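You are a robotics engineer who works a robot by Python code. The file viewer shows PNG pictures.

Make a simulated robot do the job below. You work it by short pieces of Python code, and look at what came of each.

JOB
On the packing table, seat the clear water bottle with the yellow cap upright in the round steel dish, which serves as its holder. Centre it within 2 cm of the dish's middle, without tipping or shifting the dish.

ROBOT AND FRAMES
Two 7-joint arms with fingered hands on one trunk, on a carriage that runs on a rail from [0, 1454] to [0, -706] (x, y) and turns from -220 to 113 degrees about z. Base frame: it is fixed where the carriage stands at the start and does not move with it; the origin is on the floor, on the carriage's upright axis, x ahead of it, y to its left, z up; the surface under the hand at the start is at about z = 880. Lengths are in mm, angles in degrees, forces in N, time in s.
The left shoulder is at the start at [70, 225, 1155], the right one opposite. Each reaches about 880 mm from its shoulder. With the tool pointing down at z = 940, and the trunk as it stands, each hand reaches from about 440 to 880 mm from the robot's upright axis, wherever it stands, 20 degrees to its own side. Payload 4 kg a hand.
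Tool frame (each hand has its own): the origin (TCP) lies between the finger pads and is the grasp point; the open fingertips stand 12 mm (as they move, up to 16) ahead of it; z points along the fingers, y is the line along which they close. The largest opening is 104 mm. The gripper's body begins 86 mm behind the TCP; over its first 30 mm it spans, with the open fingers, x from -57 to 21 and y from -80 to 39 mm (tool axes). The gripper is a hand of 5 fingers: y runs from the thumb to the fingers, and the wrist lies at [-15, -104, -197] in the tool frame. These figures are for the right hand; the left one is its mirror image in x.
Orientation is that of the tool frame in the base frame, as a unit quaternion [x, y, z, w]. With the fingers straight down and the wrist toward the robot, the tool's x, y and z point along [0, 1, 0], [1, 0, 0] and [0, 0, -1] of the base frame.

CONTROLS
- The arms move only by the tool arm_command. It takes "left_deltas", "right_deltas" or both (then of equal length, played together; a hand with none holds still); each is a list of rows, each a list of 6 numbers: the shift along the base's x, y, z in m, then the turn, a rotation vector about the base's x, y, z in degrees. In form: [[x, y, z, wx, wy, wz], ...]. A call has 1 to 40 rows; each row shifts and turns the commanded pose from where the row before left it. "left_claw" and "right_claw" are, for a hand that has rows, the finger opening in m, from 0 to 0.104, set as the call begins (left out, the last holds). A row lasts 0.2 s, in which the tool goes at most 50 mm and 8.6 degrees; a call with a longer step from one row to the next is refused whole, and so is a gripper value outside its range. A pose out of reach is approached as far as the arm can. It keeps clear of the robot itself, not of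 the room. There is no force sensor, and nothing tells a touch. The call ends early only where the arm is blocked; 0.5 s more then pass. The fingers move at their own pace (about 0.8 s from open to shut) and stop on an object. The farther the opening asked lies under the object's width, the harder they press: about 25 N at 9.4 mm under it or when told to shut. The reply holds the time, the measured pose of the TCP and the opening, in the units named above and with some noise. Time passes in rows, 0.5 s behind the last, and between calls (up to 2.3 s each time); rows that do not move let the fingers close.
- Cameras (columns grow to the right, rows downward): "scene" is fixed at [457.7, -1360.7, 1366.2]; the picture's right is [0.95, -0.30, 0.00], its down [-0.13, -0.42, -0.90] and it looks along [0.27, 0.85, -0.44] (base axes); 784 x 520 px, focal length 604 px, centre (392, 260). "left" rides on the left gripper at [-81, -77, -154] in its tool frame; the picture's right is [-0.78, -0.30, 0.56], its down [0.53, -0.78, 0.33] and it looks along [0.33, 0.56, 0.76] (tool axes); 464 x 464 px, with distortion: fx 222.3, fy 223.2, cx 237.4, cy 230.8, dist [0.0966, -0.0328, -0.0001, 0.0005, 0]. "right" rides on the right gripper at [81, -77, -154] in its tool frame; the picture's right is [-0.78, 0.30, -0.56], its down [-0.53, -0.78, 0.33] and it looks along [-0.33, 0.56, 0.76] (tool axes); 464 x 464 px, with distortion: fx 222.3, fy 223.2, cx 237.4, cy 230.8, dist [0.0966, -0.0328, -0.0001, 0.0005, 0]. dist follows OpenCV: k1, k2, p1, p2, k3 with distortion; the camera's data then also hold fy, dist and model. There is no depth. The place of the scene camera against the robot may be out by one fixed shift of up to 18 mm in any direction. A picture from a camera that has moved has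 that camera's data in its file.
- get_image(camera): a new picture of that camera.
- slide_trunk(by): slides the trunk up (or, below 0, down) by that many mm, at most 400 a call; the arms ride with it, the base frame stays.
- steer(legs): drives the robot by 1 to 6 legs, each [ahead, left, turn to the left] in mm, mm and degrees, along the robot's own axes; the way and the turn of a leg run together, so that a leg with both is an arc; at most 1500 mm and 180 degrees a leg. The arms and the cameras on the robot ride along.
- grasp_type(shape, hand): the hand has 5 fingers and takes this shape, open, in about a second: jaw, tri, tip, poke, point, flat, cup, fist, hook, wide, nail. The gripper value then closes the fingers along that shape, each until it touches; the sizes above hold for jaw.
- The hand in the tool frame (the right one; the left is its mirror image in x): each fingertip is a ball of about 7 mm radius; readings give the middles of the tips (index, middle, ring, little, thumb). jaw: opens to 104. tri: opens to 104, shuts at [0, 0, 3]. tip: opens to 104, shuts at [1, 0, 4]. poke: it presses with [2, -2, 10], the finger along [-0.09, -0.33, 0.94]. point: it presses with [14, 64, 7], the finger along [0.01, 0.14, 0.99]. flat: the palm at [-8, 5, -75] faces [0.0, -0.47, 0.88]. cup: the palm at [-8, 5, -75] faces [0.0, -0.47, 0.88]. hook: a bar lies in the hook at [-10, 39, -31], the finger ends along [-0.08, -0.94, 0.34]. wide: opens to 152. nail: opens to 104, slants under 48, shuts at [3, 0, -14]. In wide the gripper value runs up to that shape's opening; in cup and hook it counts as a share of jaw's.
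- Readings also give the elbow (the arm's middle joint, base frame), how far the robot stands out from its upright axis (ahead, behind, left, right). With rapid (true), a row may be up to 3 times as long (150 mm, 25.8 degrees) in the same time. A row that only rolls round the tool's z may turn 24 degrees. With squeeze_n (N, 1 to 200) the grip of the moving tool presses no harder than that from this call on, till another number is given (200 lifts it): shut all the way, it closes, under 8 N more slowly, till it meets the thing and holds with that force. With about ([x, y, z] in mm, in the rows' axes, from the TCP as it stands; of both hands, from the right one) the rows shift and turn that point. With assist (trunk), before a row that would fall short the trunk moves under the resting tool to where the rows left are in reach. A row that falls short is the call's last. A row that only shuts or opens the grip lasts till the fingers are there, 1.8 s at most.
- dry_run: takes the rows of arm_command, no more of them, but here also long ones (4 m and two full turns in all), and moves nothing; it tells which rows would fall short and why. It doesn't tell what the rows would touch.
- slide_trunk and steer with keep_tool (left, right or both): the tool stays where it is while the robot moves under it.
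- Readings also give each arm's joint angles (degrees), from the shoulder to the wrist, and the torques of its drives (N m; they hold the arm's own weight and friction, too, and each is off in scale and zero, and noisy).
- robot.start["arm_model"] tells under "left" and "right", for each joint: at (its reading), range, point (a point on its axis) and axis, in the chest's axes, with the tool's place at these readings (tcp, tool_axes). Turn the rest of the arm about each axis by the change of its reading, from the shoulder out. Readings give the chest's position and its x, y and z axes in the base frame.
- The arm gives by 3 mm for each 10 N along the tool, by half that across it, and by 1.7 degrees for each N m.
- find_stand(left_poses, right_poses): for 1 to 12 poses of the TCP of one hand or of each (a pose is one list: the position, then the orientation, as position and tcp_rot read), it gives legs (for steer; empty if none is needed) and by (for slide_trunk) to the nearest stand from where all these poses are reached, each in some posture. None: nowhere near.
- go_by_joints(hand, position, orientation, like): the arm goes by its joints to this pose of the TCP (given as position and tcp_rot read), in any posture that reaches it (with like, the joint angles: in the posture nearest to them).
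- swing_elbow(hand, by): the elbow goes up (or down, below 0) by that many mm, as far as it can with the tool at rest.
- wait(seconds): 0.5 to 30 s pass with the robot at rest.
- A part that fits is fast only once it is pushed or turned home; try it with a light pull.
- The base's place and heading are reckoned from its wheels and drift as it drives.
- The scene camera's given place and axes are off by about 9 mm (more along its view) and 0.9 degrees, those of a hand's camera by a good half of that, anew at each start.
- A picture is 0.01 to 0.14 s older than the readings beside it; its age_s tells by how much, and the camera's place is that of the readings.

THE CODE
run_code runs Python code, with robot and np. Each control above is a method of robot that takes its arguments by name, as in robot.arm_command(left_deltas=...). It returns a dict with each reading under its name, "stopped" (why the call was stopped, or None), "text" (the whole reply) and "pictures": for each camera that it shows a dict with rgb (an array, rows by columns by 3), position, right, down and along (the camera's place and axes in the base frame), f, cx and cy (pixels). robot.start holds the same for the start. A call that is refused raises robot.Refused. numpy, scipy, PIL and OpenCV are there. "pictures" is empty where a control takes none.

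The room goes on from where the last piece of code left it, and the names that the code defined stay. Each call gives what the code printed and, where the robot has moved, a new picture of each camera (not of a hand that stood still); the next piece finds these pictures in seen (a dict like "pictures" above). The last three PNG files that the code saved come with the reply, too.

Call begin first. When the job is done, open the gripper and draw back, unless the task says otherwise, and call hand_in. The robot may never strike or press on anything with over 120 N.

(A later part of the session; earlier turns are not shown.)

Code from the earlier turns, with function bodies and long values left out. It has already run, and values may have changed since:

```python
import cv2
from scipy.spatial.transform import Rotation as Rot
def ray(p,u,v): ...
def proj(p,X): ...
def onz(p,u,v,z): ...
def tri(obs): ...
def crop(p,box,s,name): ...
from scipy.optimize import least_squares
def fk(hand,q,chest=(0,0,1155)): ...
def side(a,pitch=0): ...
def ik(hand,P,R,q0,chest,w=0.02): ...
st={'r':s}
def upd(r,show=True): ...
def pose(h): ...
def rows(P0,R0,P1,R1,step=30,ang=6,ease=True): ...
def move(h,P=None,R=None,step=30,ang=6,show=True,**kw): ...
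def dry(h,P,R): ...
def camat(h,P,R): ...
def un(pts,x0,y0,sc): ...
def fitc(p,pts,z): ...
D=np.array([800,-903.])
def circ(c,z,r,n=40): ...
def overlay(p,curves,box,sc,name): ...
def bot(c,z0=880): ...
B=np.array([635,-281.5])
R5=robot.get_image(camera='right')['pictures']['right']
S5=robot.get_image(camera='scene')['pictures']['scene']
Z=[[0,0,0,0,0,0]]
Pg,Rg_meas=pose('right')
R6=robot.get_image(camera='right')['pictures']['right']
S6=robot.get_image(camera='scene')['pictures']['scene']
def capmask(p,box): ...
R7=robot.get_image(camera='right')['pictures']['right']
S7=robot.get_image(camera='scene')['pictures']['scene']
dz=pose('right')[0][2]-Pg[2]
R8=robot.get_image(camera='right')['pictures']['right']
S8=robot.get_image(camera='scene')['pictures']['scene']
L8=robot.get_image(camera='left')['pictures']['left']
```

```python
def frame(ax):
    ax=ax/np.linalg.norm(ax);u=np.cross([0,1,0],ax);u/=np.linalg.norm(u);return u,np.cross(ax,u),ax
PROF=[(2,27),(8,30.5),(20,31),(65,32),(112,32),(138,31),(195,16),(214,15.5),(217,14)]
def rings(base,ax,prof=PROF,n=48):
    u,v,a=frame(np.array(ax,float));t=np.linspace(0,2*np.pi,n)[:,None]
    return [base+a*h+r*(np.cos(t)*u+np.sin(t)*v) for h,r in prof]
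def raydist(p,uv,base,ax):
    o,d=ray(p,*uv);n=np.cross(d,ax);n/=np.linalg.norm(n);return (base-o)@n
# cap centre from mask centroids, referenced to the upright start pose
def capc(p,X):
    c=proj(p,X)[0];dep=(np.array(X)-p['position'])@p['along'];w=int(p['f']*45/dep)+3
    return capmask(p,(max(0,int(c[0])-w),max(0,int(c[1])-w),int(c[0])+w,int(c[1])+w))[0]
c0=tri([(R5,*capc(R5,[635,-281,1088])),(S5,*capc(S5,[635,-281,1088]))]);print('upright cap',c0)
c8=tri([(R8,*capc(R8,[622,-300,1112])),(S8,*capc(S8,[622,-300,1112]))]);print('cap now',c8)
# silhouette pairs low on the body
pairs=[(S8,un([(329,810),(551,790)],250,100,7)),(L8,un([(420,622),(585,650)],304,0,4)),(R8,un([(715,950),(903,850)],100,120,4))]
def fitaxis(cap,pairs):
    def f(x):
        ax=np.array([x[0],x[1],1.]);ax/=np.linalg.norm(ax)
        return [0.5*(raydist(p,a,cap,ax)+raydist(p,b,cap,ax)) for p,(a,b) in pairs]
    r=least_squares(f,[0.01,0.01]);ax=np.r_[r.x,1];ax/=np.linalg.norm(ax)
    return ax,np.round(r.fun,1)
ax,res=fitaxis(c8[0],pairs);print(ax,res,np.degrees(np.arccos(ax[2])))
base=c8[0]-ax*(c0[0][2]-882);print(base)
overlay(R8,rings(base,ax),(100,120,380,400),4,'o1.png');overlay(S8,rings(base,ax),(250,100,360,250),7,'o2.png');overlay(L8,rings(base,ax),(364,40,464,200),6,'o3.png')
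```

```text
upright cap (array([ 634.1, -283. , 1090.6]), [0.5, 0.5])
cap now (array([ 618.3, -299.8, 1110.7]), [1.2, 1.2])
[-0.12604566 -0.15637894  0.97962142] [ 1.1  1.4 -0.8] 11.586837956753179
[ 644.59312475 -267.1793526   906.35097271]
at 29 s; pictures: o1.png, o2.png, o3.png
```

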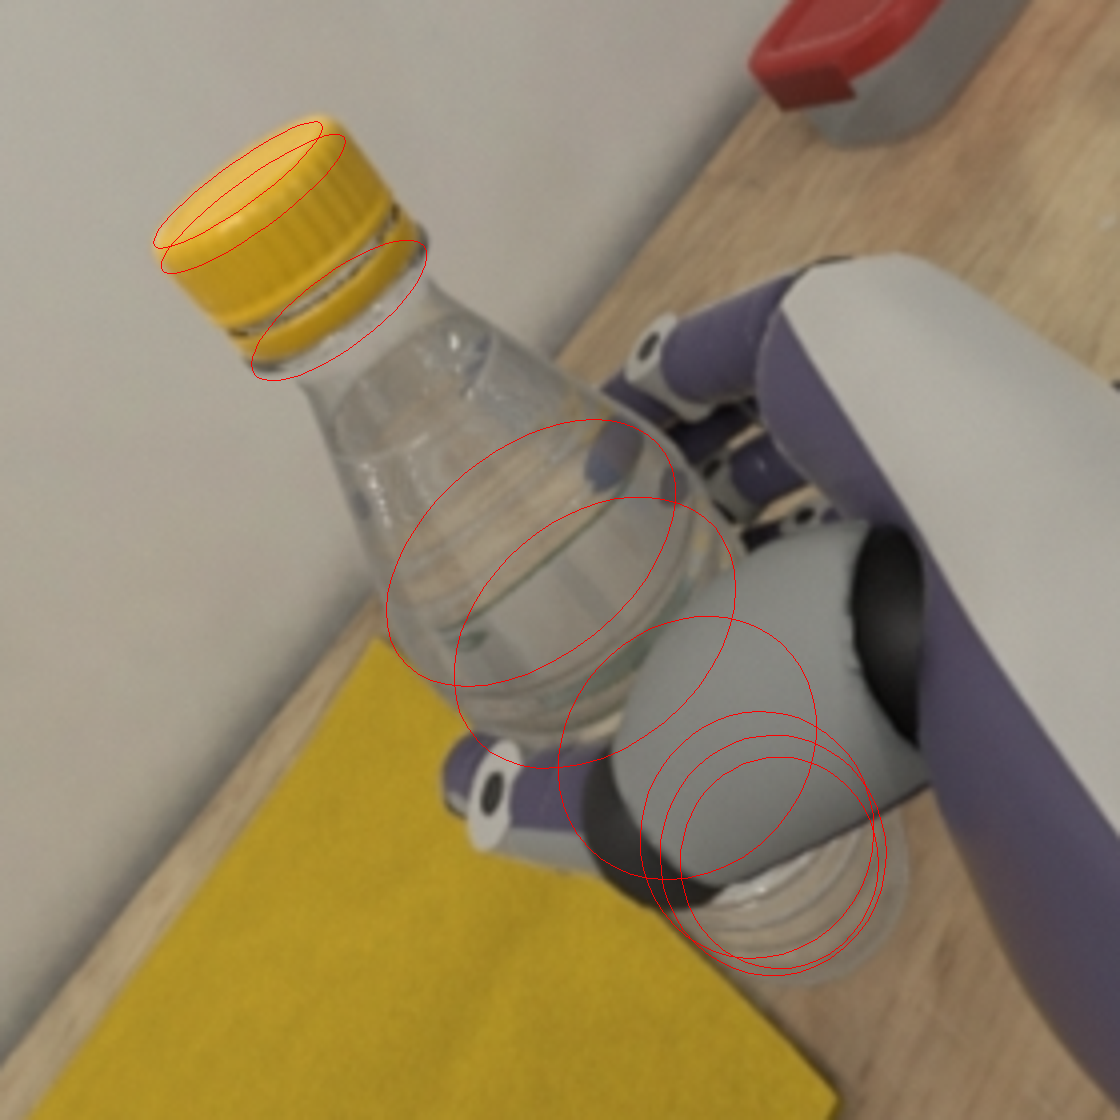

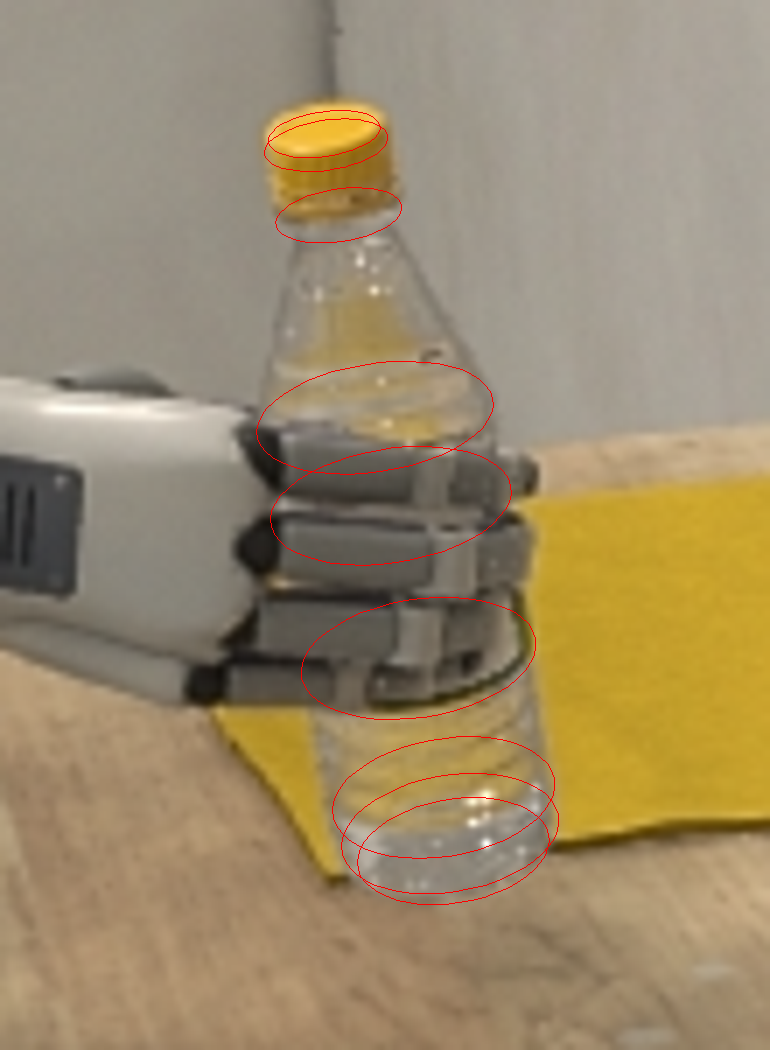

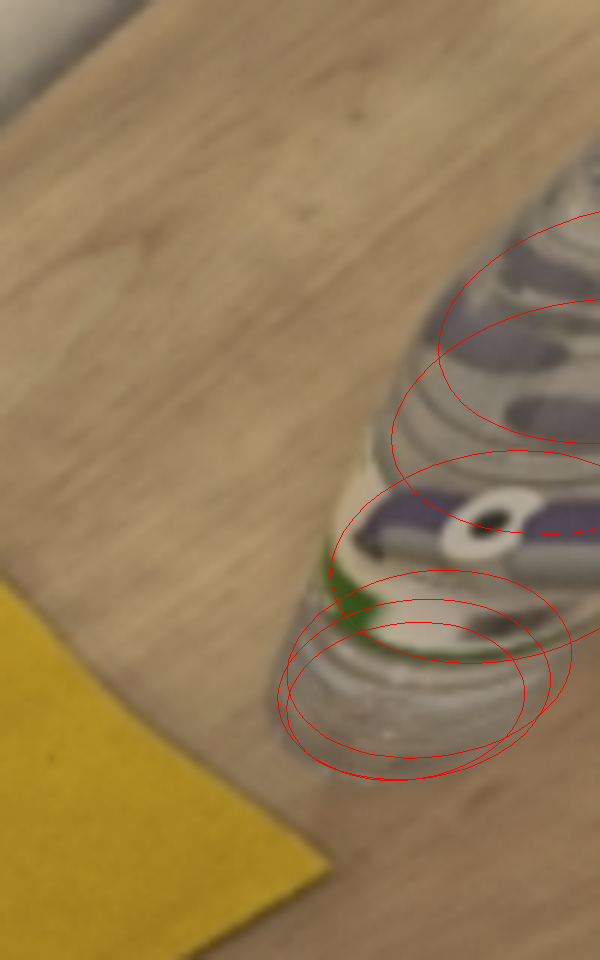

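```python
def align(ax):
    v=np.cross(ax,[0,0,1]);return Rot.from_rotvec(v/np.linalg.norm(v)*np.arccos(ax[2])).as_matrix()
Pc,Rc=pose('right')
ax_t=Rc.T@ax;base_t=Rc.T@(base-Pc);cap_t=Rc.T@(c8[0]-Pc);print(ax_t,base_t,cap_t)
move('right',Pc+[0,0,65],align(ax)@Rc,step=10,ang=2)
def snap():
    return [robot.get_image(camera=c)['pictures'][c] for c in('scene','right','left')]
def predicted():
    P,R=pose('right');return P+R@base_t,R@ax_t,P+R@cap_t
def ov(p,base,ax,name,extra=[],m=14):
    cv=rings(base,ax)+extra;uv=proj(p,np.vstack(cv));H,W=p['rgb'].shape[:2]
    box=(max(0,uv[:,0].min()-m),max(0,uv[:,1].min()-m),min(W,uv[:,0].max()+m),min(H,uv[:,1].max()+m))
    sc=max(1,int(1000/max(box[2]-box[0],box[3]-box[1])));overlay(p,cv,box,sc,name);print(name,[int(b) for b in box],sc)
S9,R9,L9=snap();b,a,c=predicted();print(b,a,c,capc(R9,c),st['r']['right_fingertips'])
ov(R9,b,a,'o1.png');ov(S9,b,a,'o2.png')
```

```text
[ 0.91968648  0.07229241 -0.38594117] [-107.49044276   -8.42057553   36.66456061] [ 84.35615723   6.65962223 -43.84276644]
stopped None; t 31.0; right_position [637.0, -280.4, 1083.5]; right_tcp_rot [0.798, 0.238, 0.541, -0.117]; right_grip_width 49.4; right_joint angles [13.1, 20.4, -3.1, 117.6, -2.3, -57.6, 95.8]; right_elbow [161.4, -340.3, 959.4]; left_position [485.3, 15.2, 1226.0]; robot x, y, heading [0.3, -2.6, 0.1]; chest position [0.4, -1.0, 1264.7]; 
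[ 629.9770859  -284.10034603  969.89376118] [ 1.85072975e-03 -6.49601722e-04  9.99998076e-01] [ 630.36314813 -284.23585295 1178.49335992] [173.3 180.4] [[4.6, 32.1, 5.0], [-11.0, 33.7, 4.6], [-28.2, 36.4, -0.3], [-42.5, 35.2, -11.5], [-0.7, -33.5, 3.3]]
o1.png [126, 135, 336, 376] 4
o2.png [270, 61, 336, 213] 6
at 31 s; pictures: scene, right, o1.png, o2.png
```

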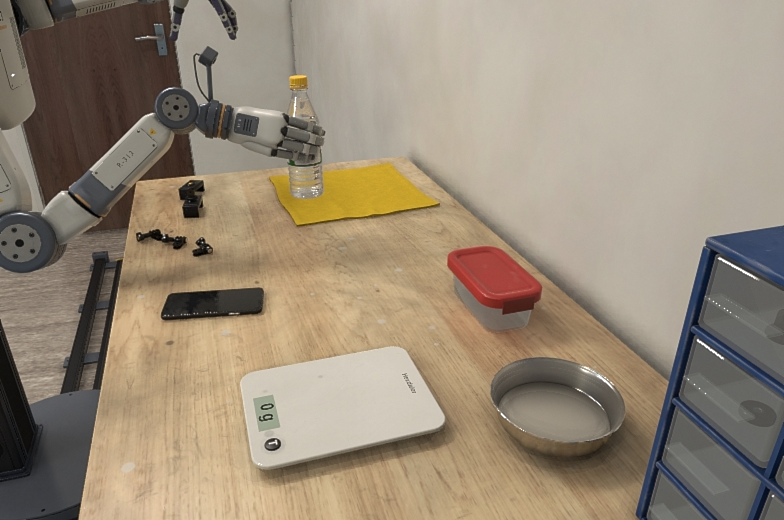

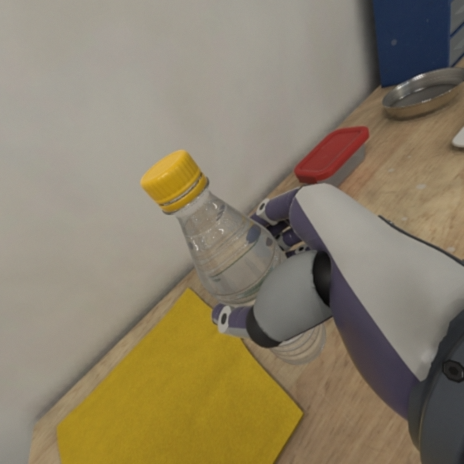

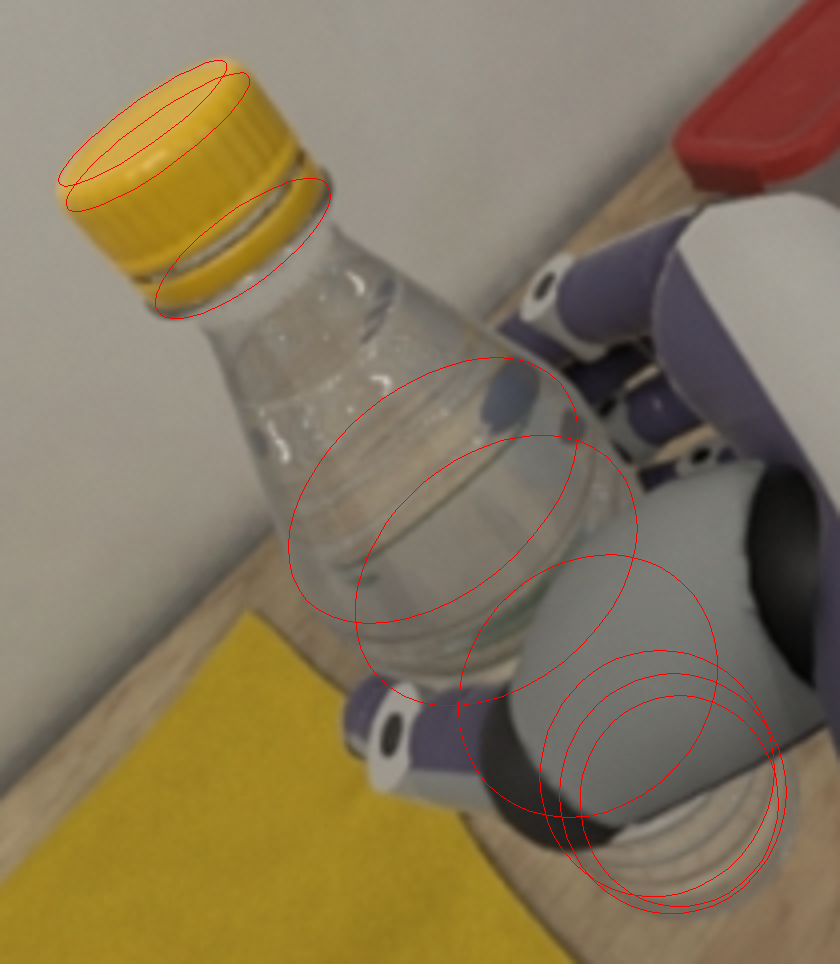

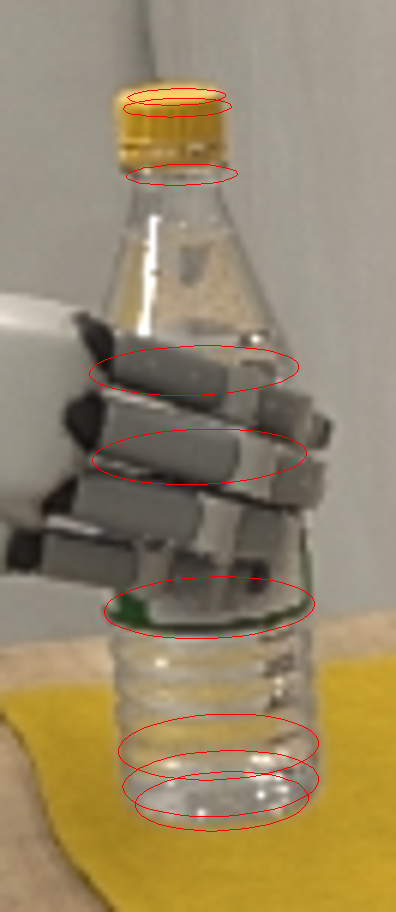

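```python
r=upd(robot.steer(legs=[[0,-580,0]]));print(r['text'][-300:])
S10,R10,L10=snap();b,a,c=predicted();print(b,a,c,capc(R10,c),st['r']['right_fingertips'])
ov(S10,b,a,'o2.png')
```

```text
stopped None; t 34.8; right_position [637.0, -861.1, 1083.6]; right_tcp_rot [0.798, 0.238, 0.541, -0.117]; right_grip_width 49.5; right_joint angles [13.1, 20.4, -3.2, 117.6, -2.4, -57.6, 95.7]; right_elbow [162.1, -921.8, 957.3]; left_position [484.5, -565.9, 1227.0]; robot x, y, heading [0.6, -575.4, 0.0]; chest position [1.0, -582.5, 1265.0]; 
1, 2.18, 0.0]
right_elbow: [162.1, -921.8, 957.3]
trunk travel left (down, up): [-760.0, 180.0]
robot x, y, heading: [0.6, -575.4, 0.0]
stands out: [670.0, 228.0, 2255.0, 409.0]
chest position: [1.0, -582.5, 1265.0]
chest axes: [[1.0, -0.0001, -0.0007], [0.0001, 1.0, 0.0009], [0.0007, -0.0009, 1.0]]
[ 629.9770859  -864.80034603  969.99376118] [ 1.85072975e-03 -6.49601722e-04  9.99998076e-01] [ 630.36314813 -864.93585295 1178.59335992] [171.1 175.5] [[4.6, 32.1, 5.0], [-11.0, 33.7, 4.6], [-28.1, 34.8, -0.1], [-42.5, 35.2, -11.5], [0.3, -33.2, 2.9]]
o2.png [360, 161, 453, 402] 4
at 35 s; pictures: scene, right, left, o2.png
```

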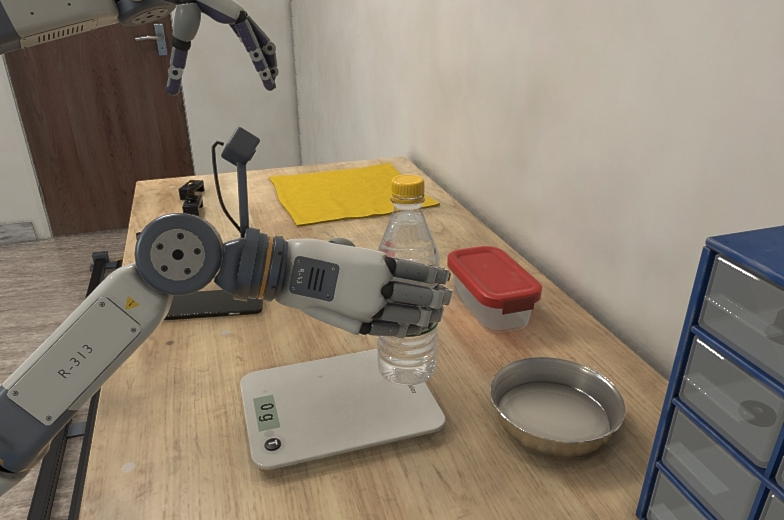

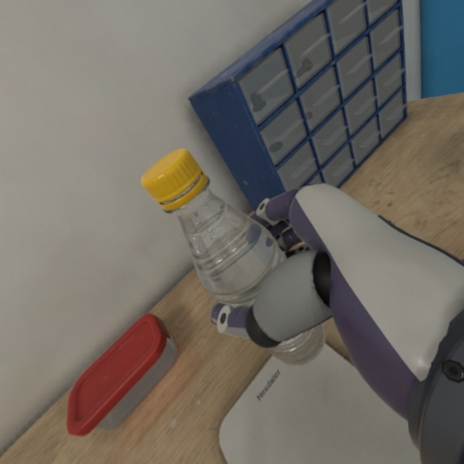

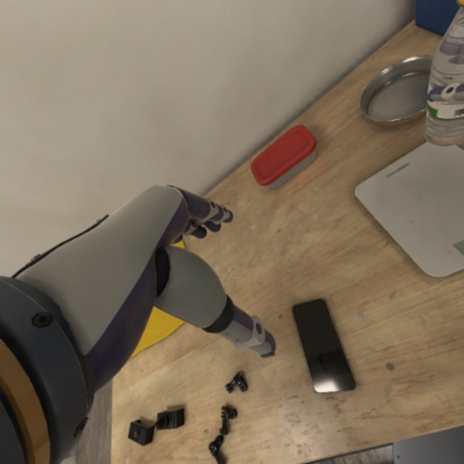

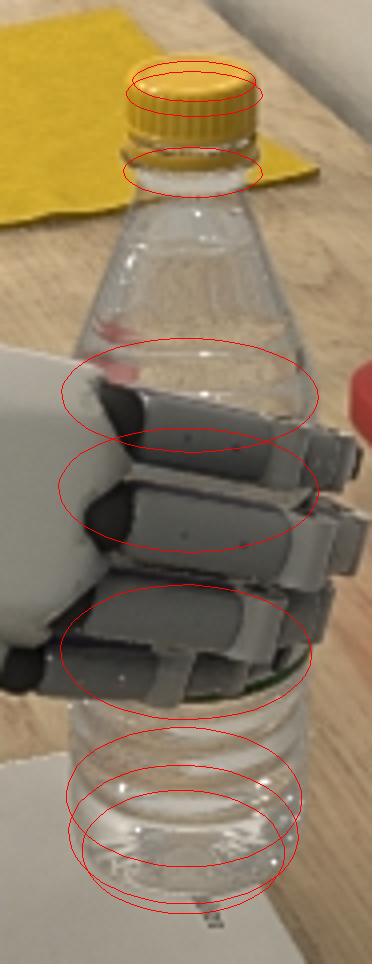

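```python
Pl,Rl=pose('left')
for P,a in [([700,-580,1150],-55),([670,-580,1160],-50),([640,-590,1180],-40)]:
    R=Rot.from_euler('z',a,degrees=True).as_matrix()@Rl
    t=dry('left',P,R);print(P,a,t[:300],proj(camat('left',P,R),[[800,-903,885],[800,-903,1100]]).round())
    if 'every row is in reach' in t:
        move('left',P,R,step=25,ang=5);break
print(st['r']['left_joint angles'],st['r']['left_elbow'],st['r']['right_grip_width'])
```

```text
[700, -580, 1150] -55 every row is in reach
left fingertips at the last pose, as now bent (base frame): [[728.0, -630.0, 1148.0], [742.0, -621.0, 1147.0], [757.0, -612.0, 1151.0], [767.0, -601.0, 1170.0], [666.0, -530.0, 1149.0]] [[293. 152.]
 [245.  70.]]
stopped None; t 38.1; right_position [637.7, -860.4, 1083.2]; right_tcp_rot [0.797, 0.239, 0.542, -0.117]; right_grip_width 49.4; right_joint angles [13.2, 20.4, -3.2, 117.6, -2.3, -57.7, 95.7]; right_elbow [163.1, -921.6, 960.4]; left_position [700.4, -578.9, 1150.6]; robot x, y, heading [0.6, -575.5, 0.0]; chest position [0.4, -580.1, 1264.3]; 
[88.5, 12.7, -68.6, 55.4, 85.8, -70.6, -14.8] [407.8, -299.6, 1264.6] 49.4
at 38 s; pictures: scene, left
```

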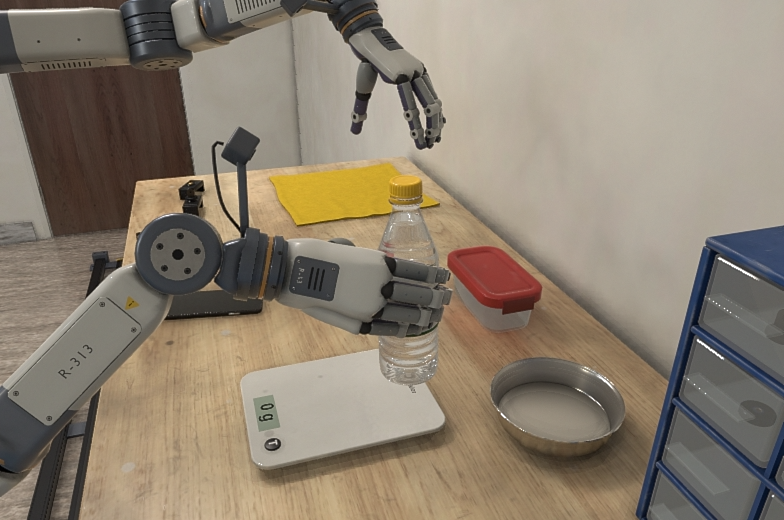

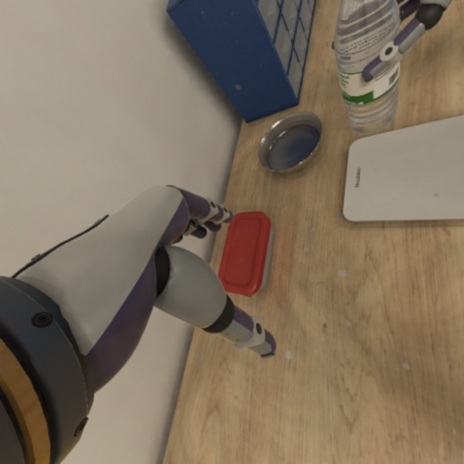

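```python
S11,R11,L11=snap();b,a,c=predicted();print(capc(R11,c),capc(S11,c),tri([(R11,*capc(R11,c)),(S11,*capc(S11,c))]),c)
crop(L11,(245,95,335,185),10,'d4.png')
Pc,Rc=pose('right');Rn=Rot.from_euler('z',-15,degrees=True).as_matrix()@Rc
Pn=np.r_[D,958]-Rn@base_t
rw=rows(Pc,Rc,Pn,Rn,20,4)+rows(Pn,Rn,Pn-[0,0,75],Rn,20,4)
t=robot.dry_run(right_deltas=rw)['text'];print(t)
if 'every row is in reach' in t:
    move('right',Pn,Rn,step=14,ang=2)
    S12,R12,L12=snap();b,a,c=predicted();print(b,a,c,capc(R12,c),st['r']['right_fingertips'])
    ov(S12,b,a,'o1.png',[circ(D,922,75)]);ov(L12,b,a,'o2.png',[circ(D,922,75)])
```

```text
[173.3 176.5] [384.9 189.4] (array([ 609., -864., 1183.]), [2.1, 2.1]) [ 630.79352917 -864.21296053 1178.17505985]
every row is in reach
right fingertips at the last pose, as now bent (base frame): [[821.0, -930.0, 1002.0], [816.0, -935.0, 988.0], [807.0, -941.0, 974.0], [791.0, -946.0, 966.0], [801.0, -869.0, 993.0]]
stopped None; t 42.5; right_position [806.6, -901.1, 1073.4]; right_tcp_rot [0.822, 0.134, 0.552, -0.045]; right_grip_width 49.0; right_joint angles [39.1, 12.3, -9.3, 76.1, -24.3, -49.1, 111.2]; right_elbow [297.0, -873.6, 1018.2]; left_position [700.6, -578.9, 1150.4]; robot x, y, heading [0.6, -575.5, 0.0]; chest position [0.6, -580.1, 1264.8]; 
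[ 798.99555271 -903.21517657  959.79062631] [4.68284097e-04 1.83589027e-03 9.99998205e-01] [ 799.09323677 -902.83220986 1168.39025189] [183.  177.9] [[5.3, 32.2, 4.3], [-11.0, 33.7, 4.6], [-27.9, 34.8, 0.4], [-42.5, 35.2, -11.5], [1.3, -33.1, 3.2]]
o1.png [477, 167, 643, 462] 3
o2.png [192, 0, 336, 187] 5
at 42 s; pictures: scene, right, d4.png, o1.png, o2.png
```

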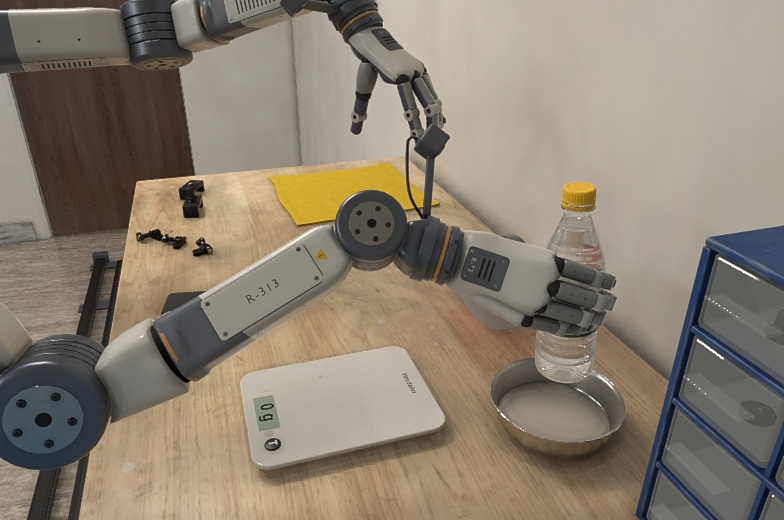

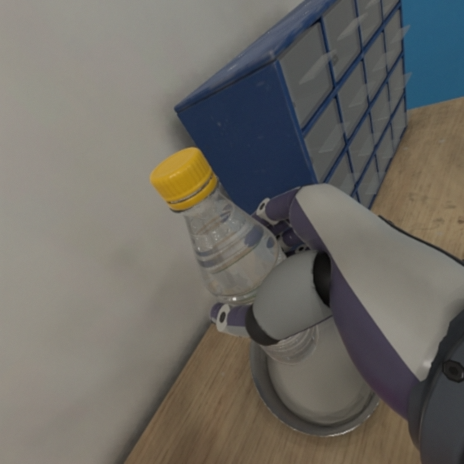

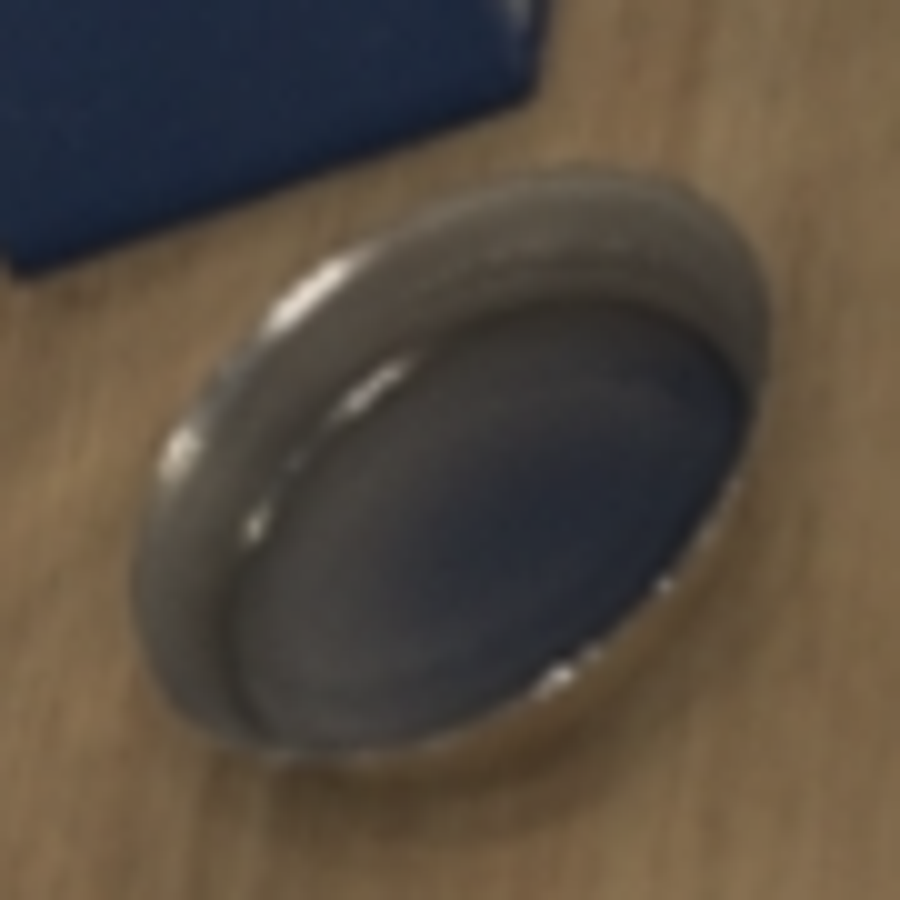

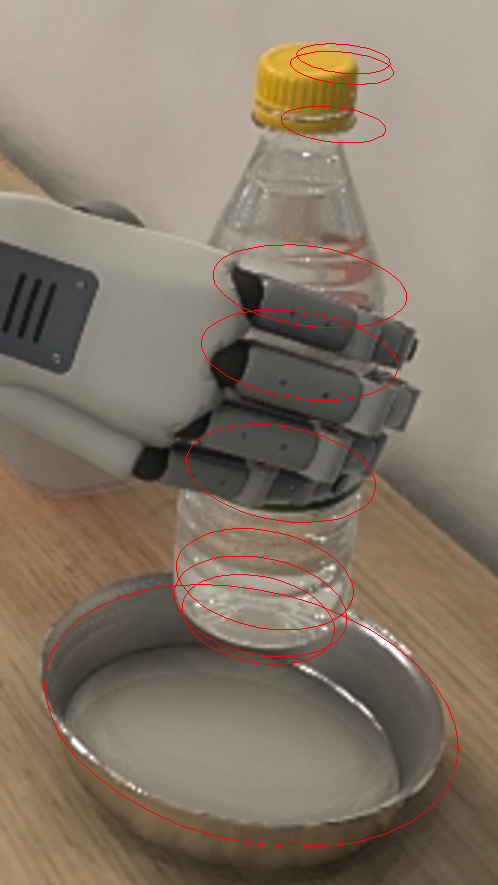

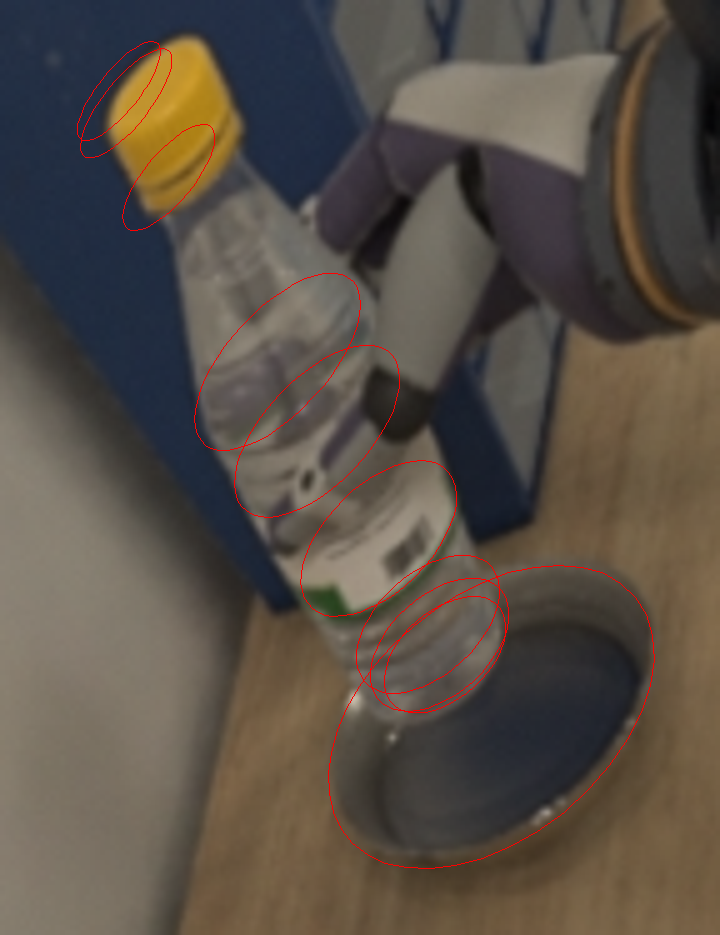

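```python
def grid(p,box,sc,name):
    im=crop(p,box,sc,name);return im
grid(S12,(510,170,630,395),5,'o1.png');grid(L12,(200,0,330,160),7,'o2.png');grid(R12,(140,135,400,445),4,'o3.png')
rim4=un([(133,580),(165,445),(230,360),(300,280),(430,205),(590,165),(700,195),(760,270),(770,350),(740,490),(670,590),(560,685),(440,745),(310,765),(200,735),(150,670)],245,95,10)
for z in(918,922,926):print(z,fitc(L11,rim4,z))
```

```text
918 [ 802.3 -911.7   75.4    1. ]
922 [ 8.001e+02 -9.081e+02  7.470e+01  9.000e-01]
926 [ 7.979e+02 -9.045e+02  7.390e+01  9.000e-01]
at 42 s; pictures: o1.png, o2.png, o3.png
```

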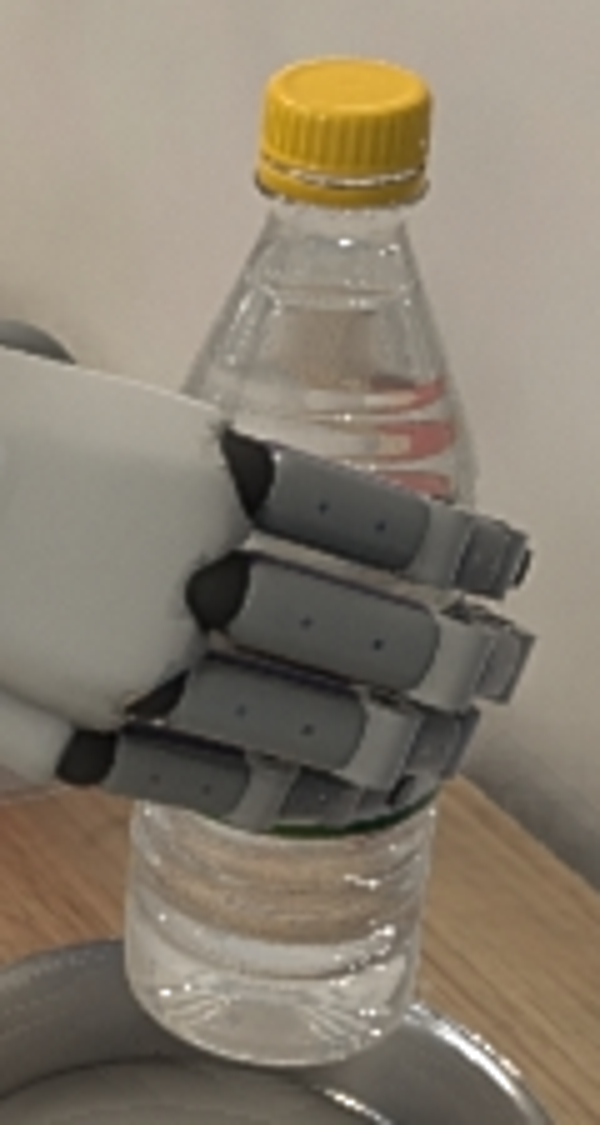

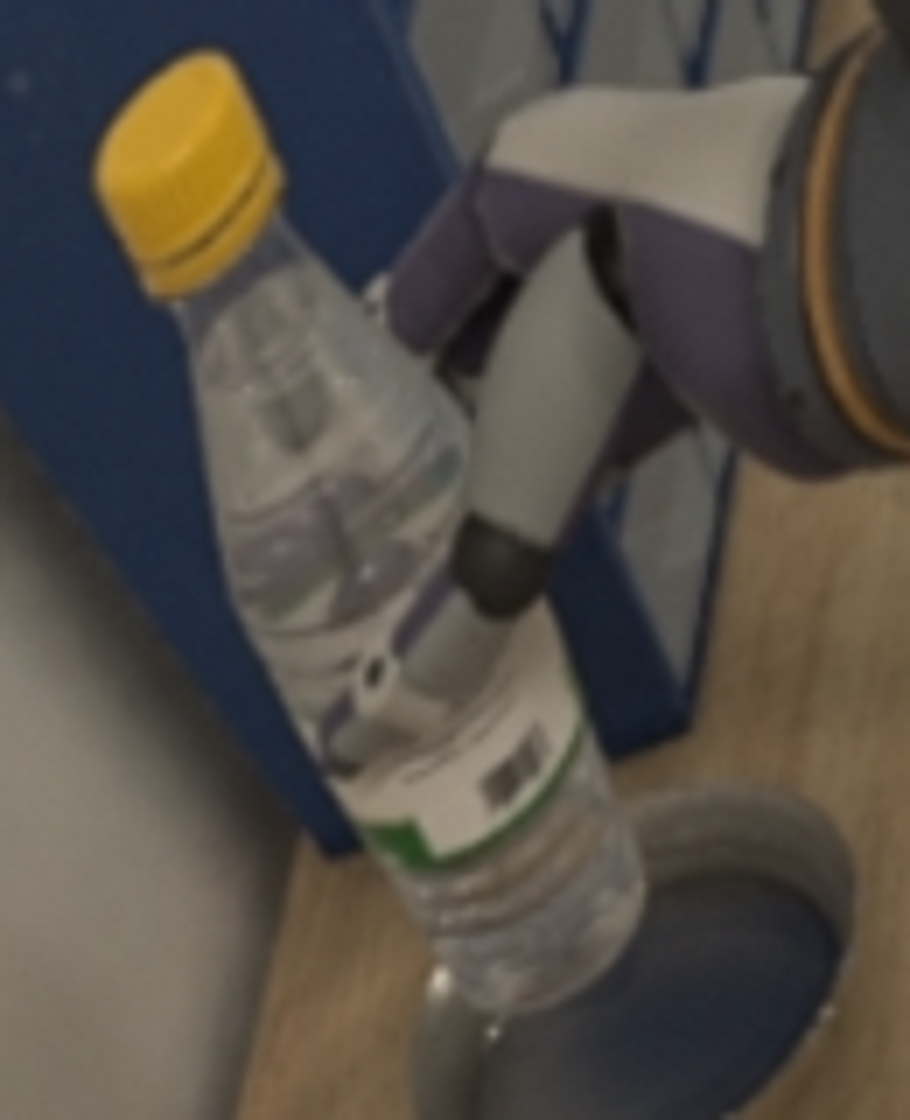

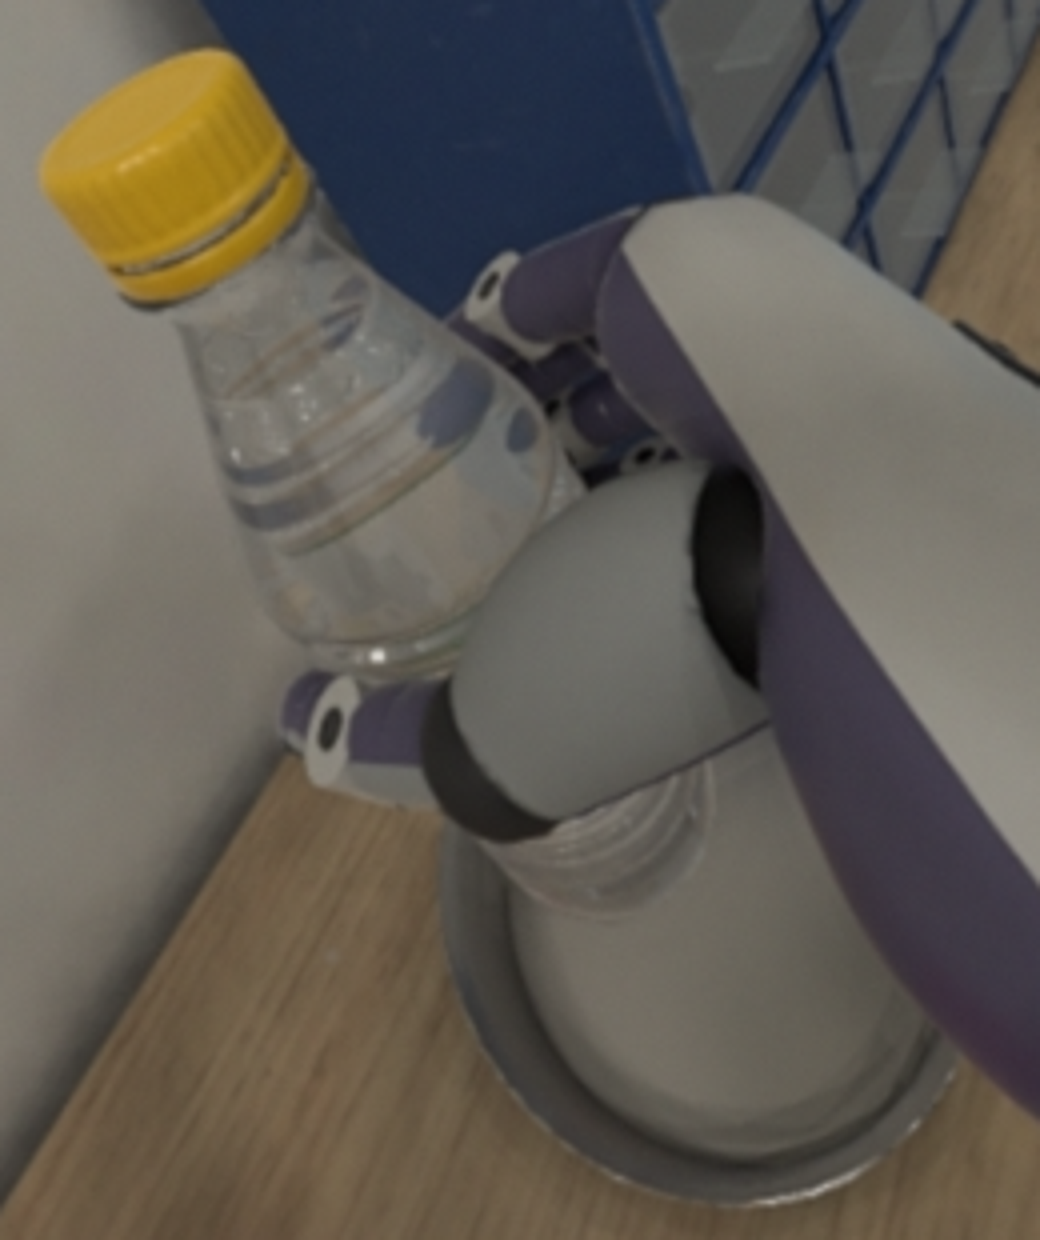

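```python
def mid(p,pr):
    d=ray(p,*pr[0])[1]+ray(p,*pr[1])[1];return d/np.linalg.norm(d)
def axis_fit(views):
    N=[];O=[]
    for p,top,botp in views:
        n=np.cross(mid(p,top),mid(p,botp));n/=np.linalg.norm(n);N.append(n);O.append(p['position'])
    N=np.array(N);O=np.array(O)
    xy=np.linalg.lstsq(N[:,:2],-N[:,2],rcond=None)[0];ax=np.r_[xy,1];ax/=np.linalg.norm(ax)
    print('normals',N.round(3).tolist(),'tilt per view',np.degrees(N[:,2]).round(1),'res',np.degrees(N@ax).round(1))
    return ax,N,O
def at_z(N,O,z):
    b=(N*O).sum(1)-N[:,2]*z;x=np.linalg.lstsq(N[:,:2],b,rcond=None)[0];return x.round(1),(N[:,:2]@x-b).round(1)
V=[(S12,un([(260,130),(431,135)],510,170,5),un([(125,940),(418,970)],510,170,5)),
   (L12,un([(108,215),(252,100)],200,0,7),un([(437,950),(638,850)],200,0,7)),
   (R12,un([(75,225),(270,110)],140,135,4),un([(505,872),(715,780)],140,135,4))]
ax,N,O=axis_fit(V);print(ax,np.degrees(np.arccos(ax[2])))
for z in(960,1168):print(z,at_z(N,O,z),at_z(N[1:],O[1:],z))
print('cap',tri([(R12,*capc(R12,c)),(L12,*capc(L12,c))]),tri([(R12,*capc(R12,c)),(S12,*capc(S12,c))]))
rim5=un([(442,880),(460,1000),(520,1100),(620,1175),(760,1207),(870,1170),(945,1095)],140,135,4)
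for z in(918,922,926):print(z,fitc(R12,rim5,z))
```

```text
normals [[-0.821, 0.569, -0.048], [0.871, 0.487, 0.064], [0.474, 0.879, 0.059]] tilt per view [-2.8  3.7  3.4] res [-0.2 -0.4  0.4]
[-0.06921888 -0.02225578  0.99735321] 4.169587886150551
960 (array([ 802.2, -899.1]), array([-0.3, -0.6,  0.5])) (array([ 803.6, -900.5]), array([-0.,  0.]))
1168 (array([ 787.8, -903.8]), array([-1.1, -2.1,  1.9])) (array([ 793. , -908.8]), array([-0., -0.]))
cap (array([ 792. , -907.1, 1164. ]), [1.6, 1.6]) (array([ 784. , -903.1, 1169.1]), [0.9, 0.9])
918 [ 7.976e+02 -9.083e+02  7.650e+01  4.000e-01]
922 [ 7.959e+02 -9.074e+02  7.540e+01  4.000e-01]
926 [ 7.942e+02 -9.066e+02  7.430e+01  4.000e-01]
at 42 s; pictures: none, as the robot has not moved
```

```python
Pc,Rc=pose('right')
ax=np.array([-0.064,-0.028,1]);ax/=np.linalg.norm(ax)
base=np.array([803,-900,957.5]);cap=base+208.6*ax
ax_t=Rc.T@ax;base_t=Rc.T@(base-Pc);cap_t=Rc.T@(cap-Pc)
D=np.array([799,-904.])
Rn=align(ax)@Rc
move('right',np.r_[D,945]-Rn@base_t,Rn,step=5,ang=1)
move('right',np.r_[D,903]-Rn@base_t,Rn,step=6,ang=1)
S13,R13,L13=snap();b,a,c=predicted();print(b,a,c,capc(R13,c),st['r']['right_fingertips'],st['r']['right_joint torques'])
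grid(S13,(480,215,640,465),4,'o1.png');grid(L13,(215,30,335,185),7,'o2.png');grid(R13,(140,135,400,445),4,'o3.png')
```

```text
stopped None; t 44.2; right_position [809.4, -901.8, 1060.0]; right_tcp_rot [0.84, 0.14, 0.523, -0.036]; right_grip_width 49.2; right_joint angles [40.4, 12.3, -10.2, 73.6, -23.6, -50.7, 108.7]; right_elbow [305.4, -874.3, 1023.2]; left_position [700.8, -579.0, 1150.3]; robot x, y, heading [0.6, -575.5, 0.0]; chest position [0.8, -580.2, 1264.8]; 
stopped None; t 46.7; right_position [810.4, -901.4, 1017.0]; right_tcp_rot [0.839, 0.14, 0.524, -0.037]; right_grip_width 49.2; right_joint angles [38.2, 11.9, -10.6, 69.6, -27.3, -45.8, 113.5]; right_elbow [290.9, -871.7, 1013.4]; left_position [700.6, -578.9, 1150.3]; robot x, y, heading [0.6, -575.5, 0.0]; chest position [2.1, -581.7, 1265.7]; 
[ 799.6097742  -903.62740468  901.56348197] [-1.77602461e-03  8.95249232e-04  9.99998022e-01] [ 799.23929547 -903.44065569 1110.16306938] [184.7 178.6] [[4.2, 31.7, 3.8], [-11.0, 33.7, 4.6], [-28.0, 34.8, -0.3], [-42.5, 35.2, -11.5], [0.0, -33.2, 3.5]] [21.87, 2.28, 2.46, 8.98, -1.01, 1.75, 0.05]
at 47 s; pictures: scene, right, o1.png, o2.png, o3.png
```

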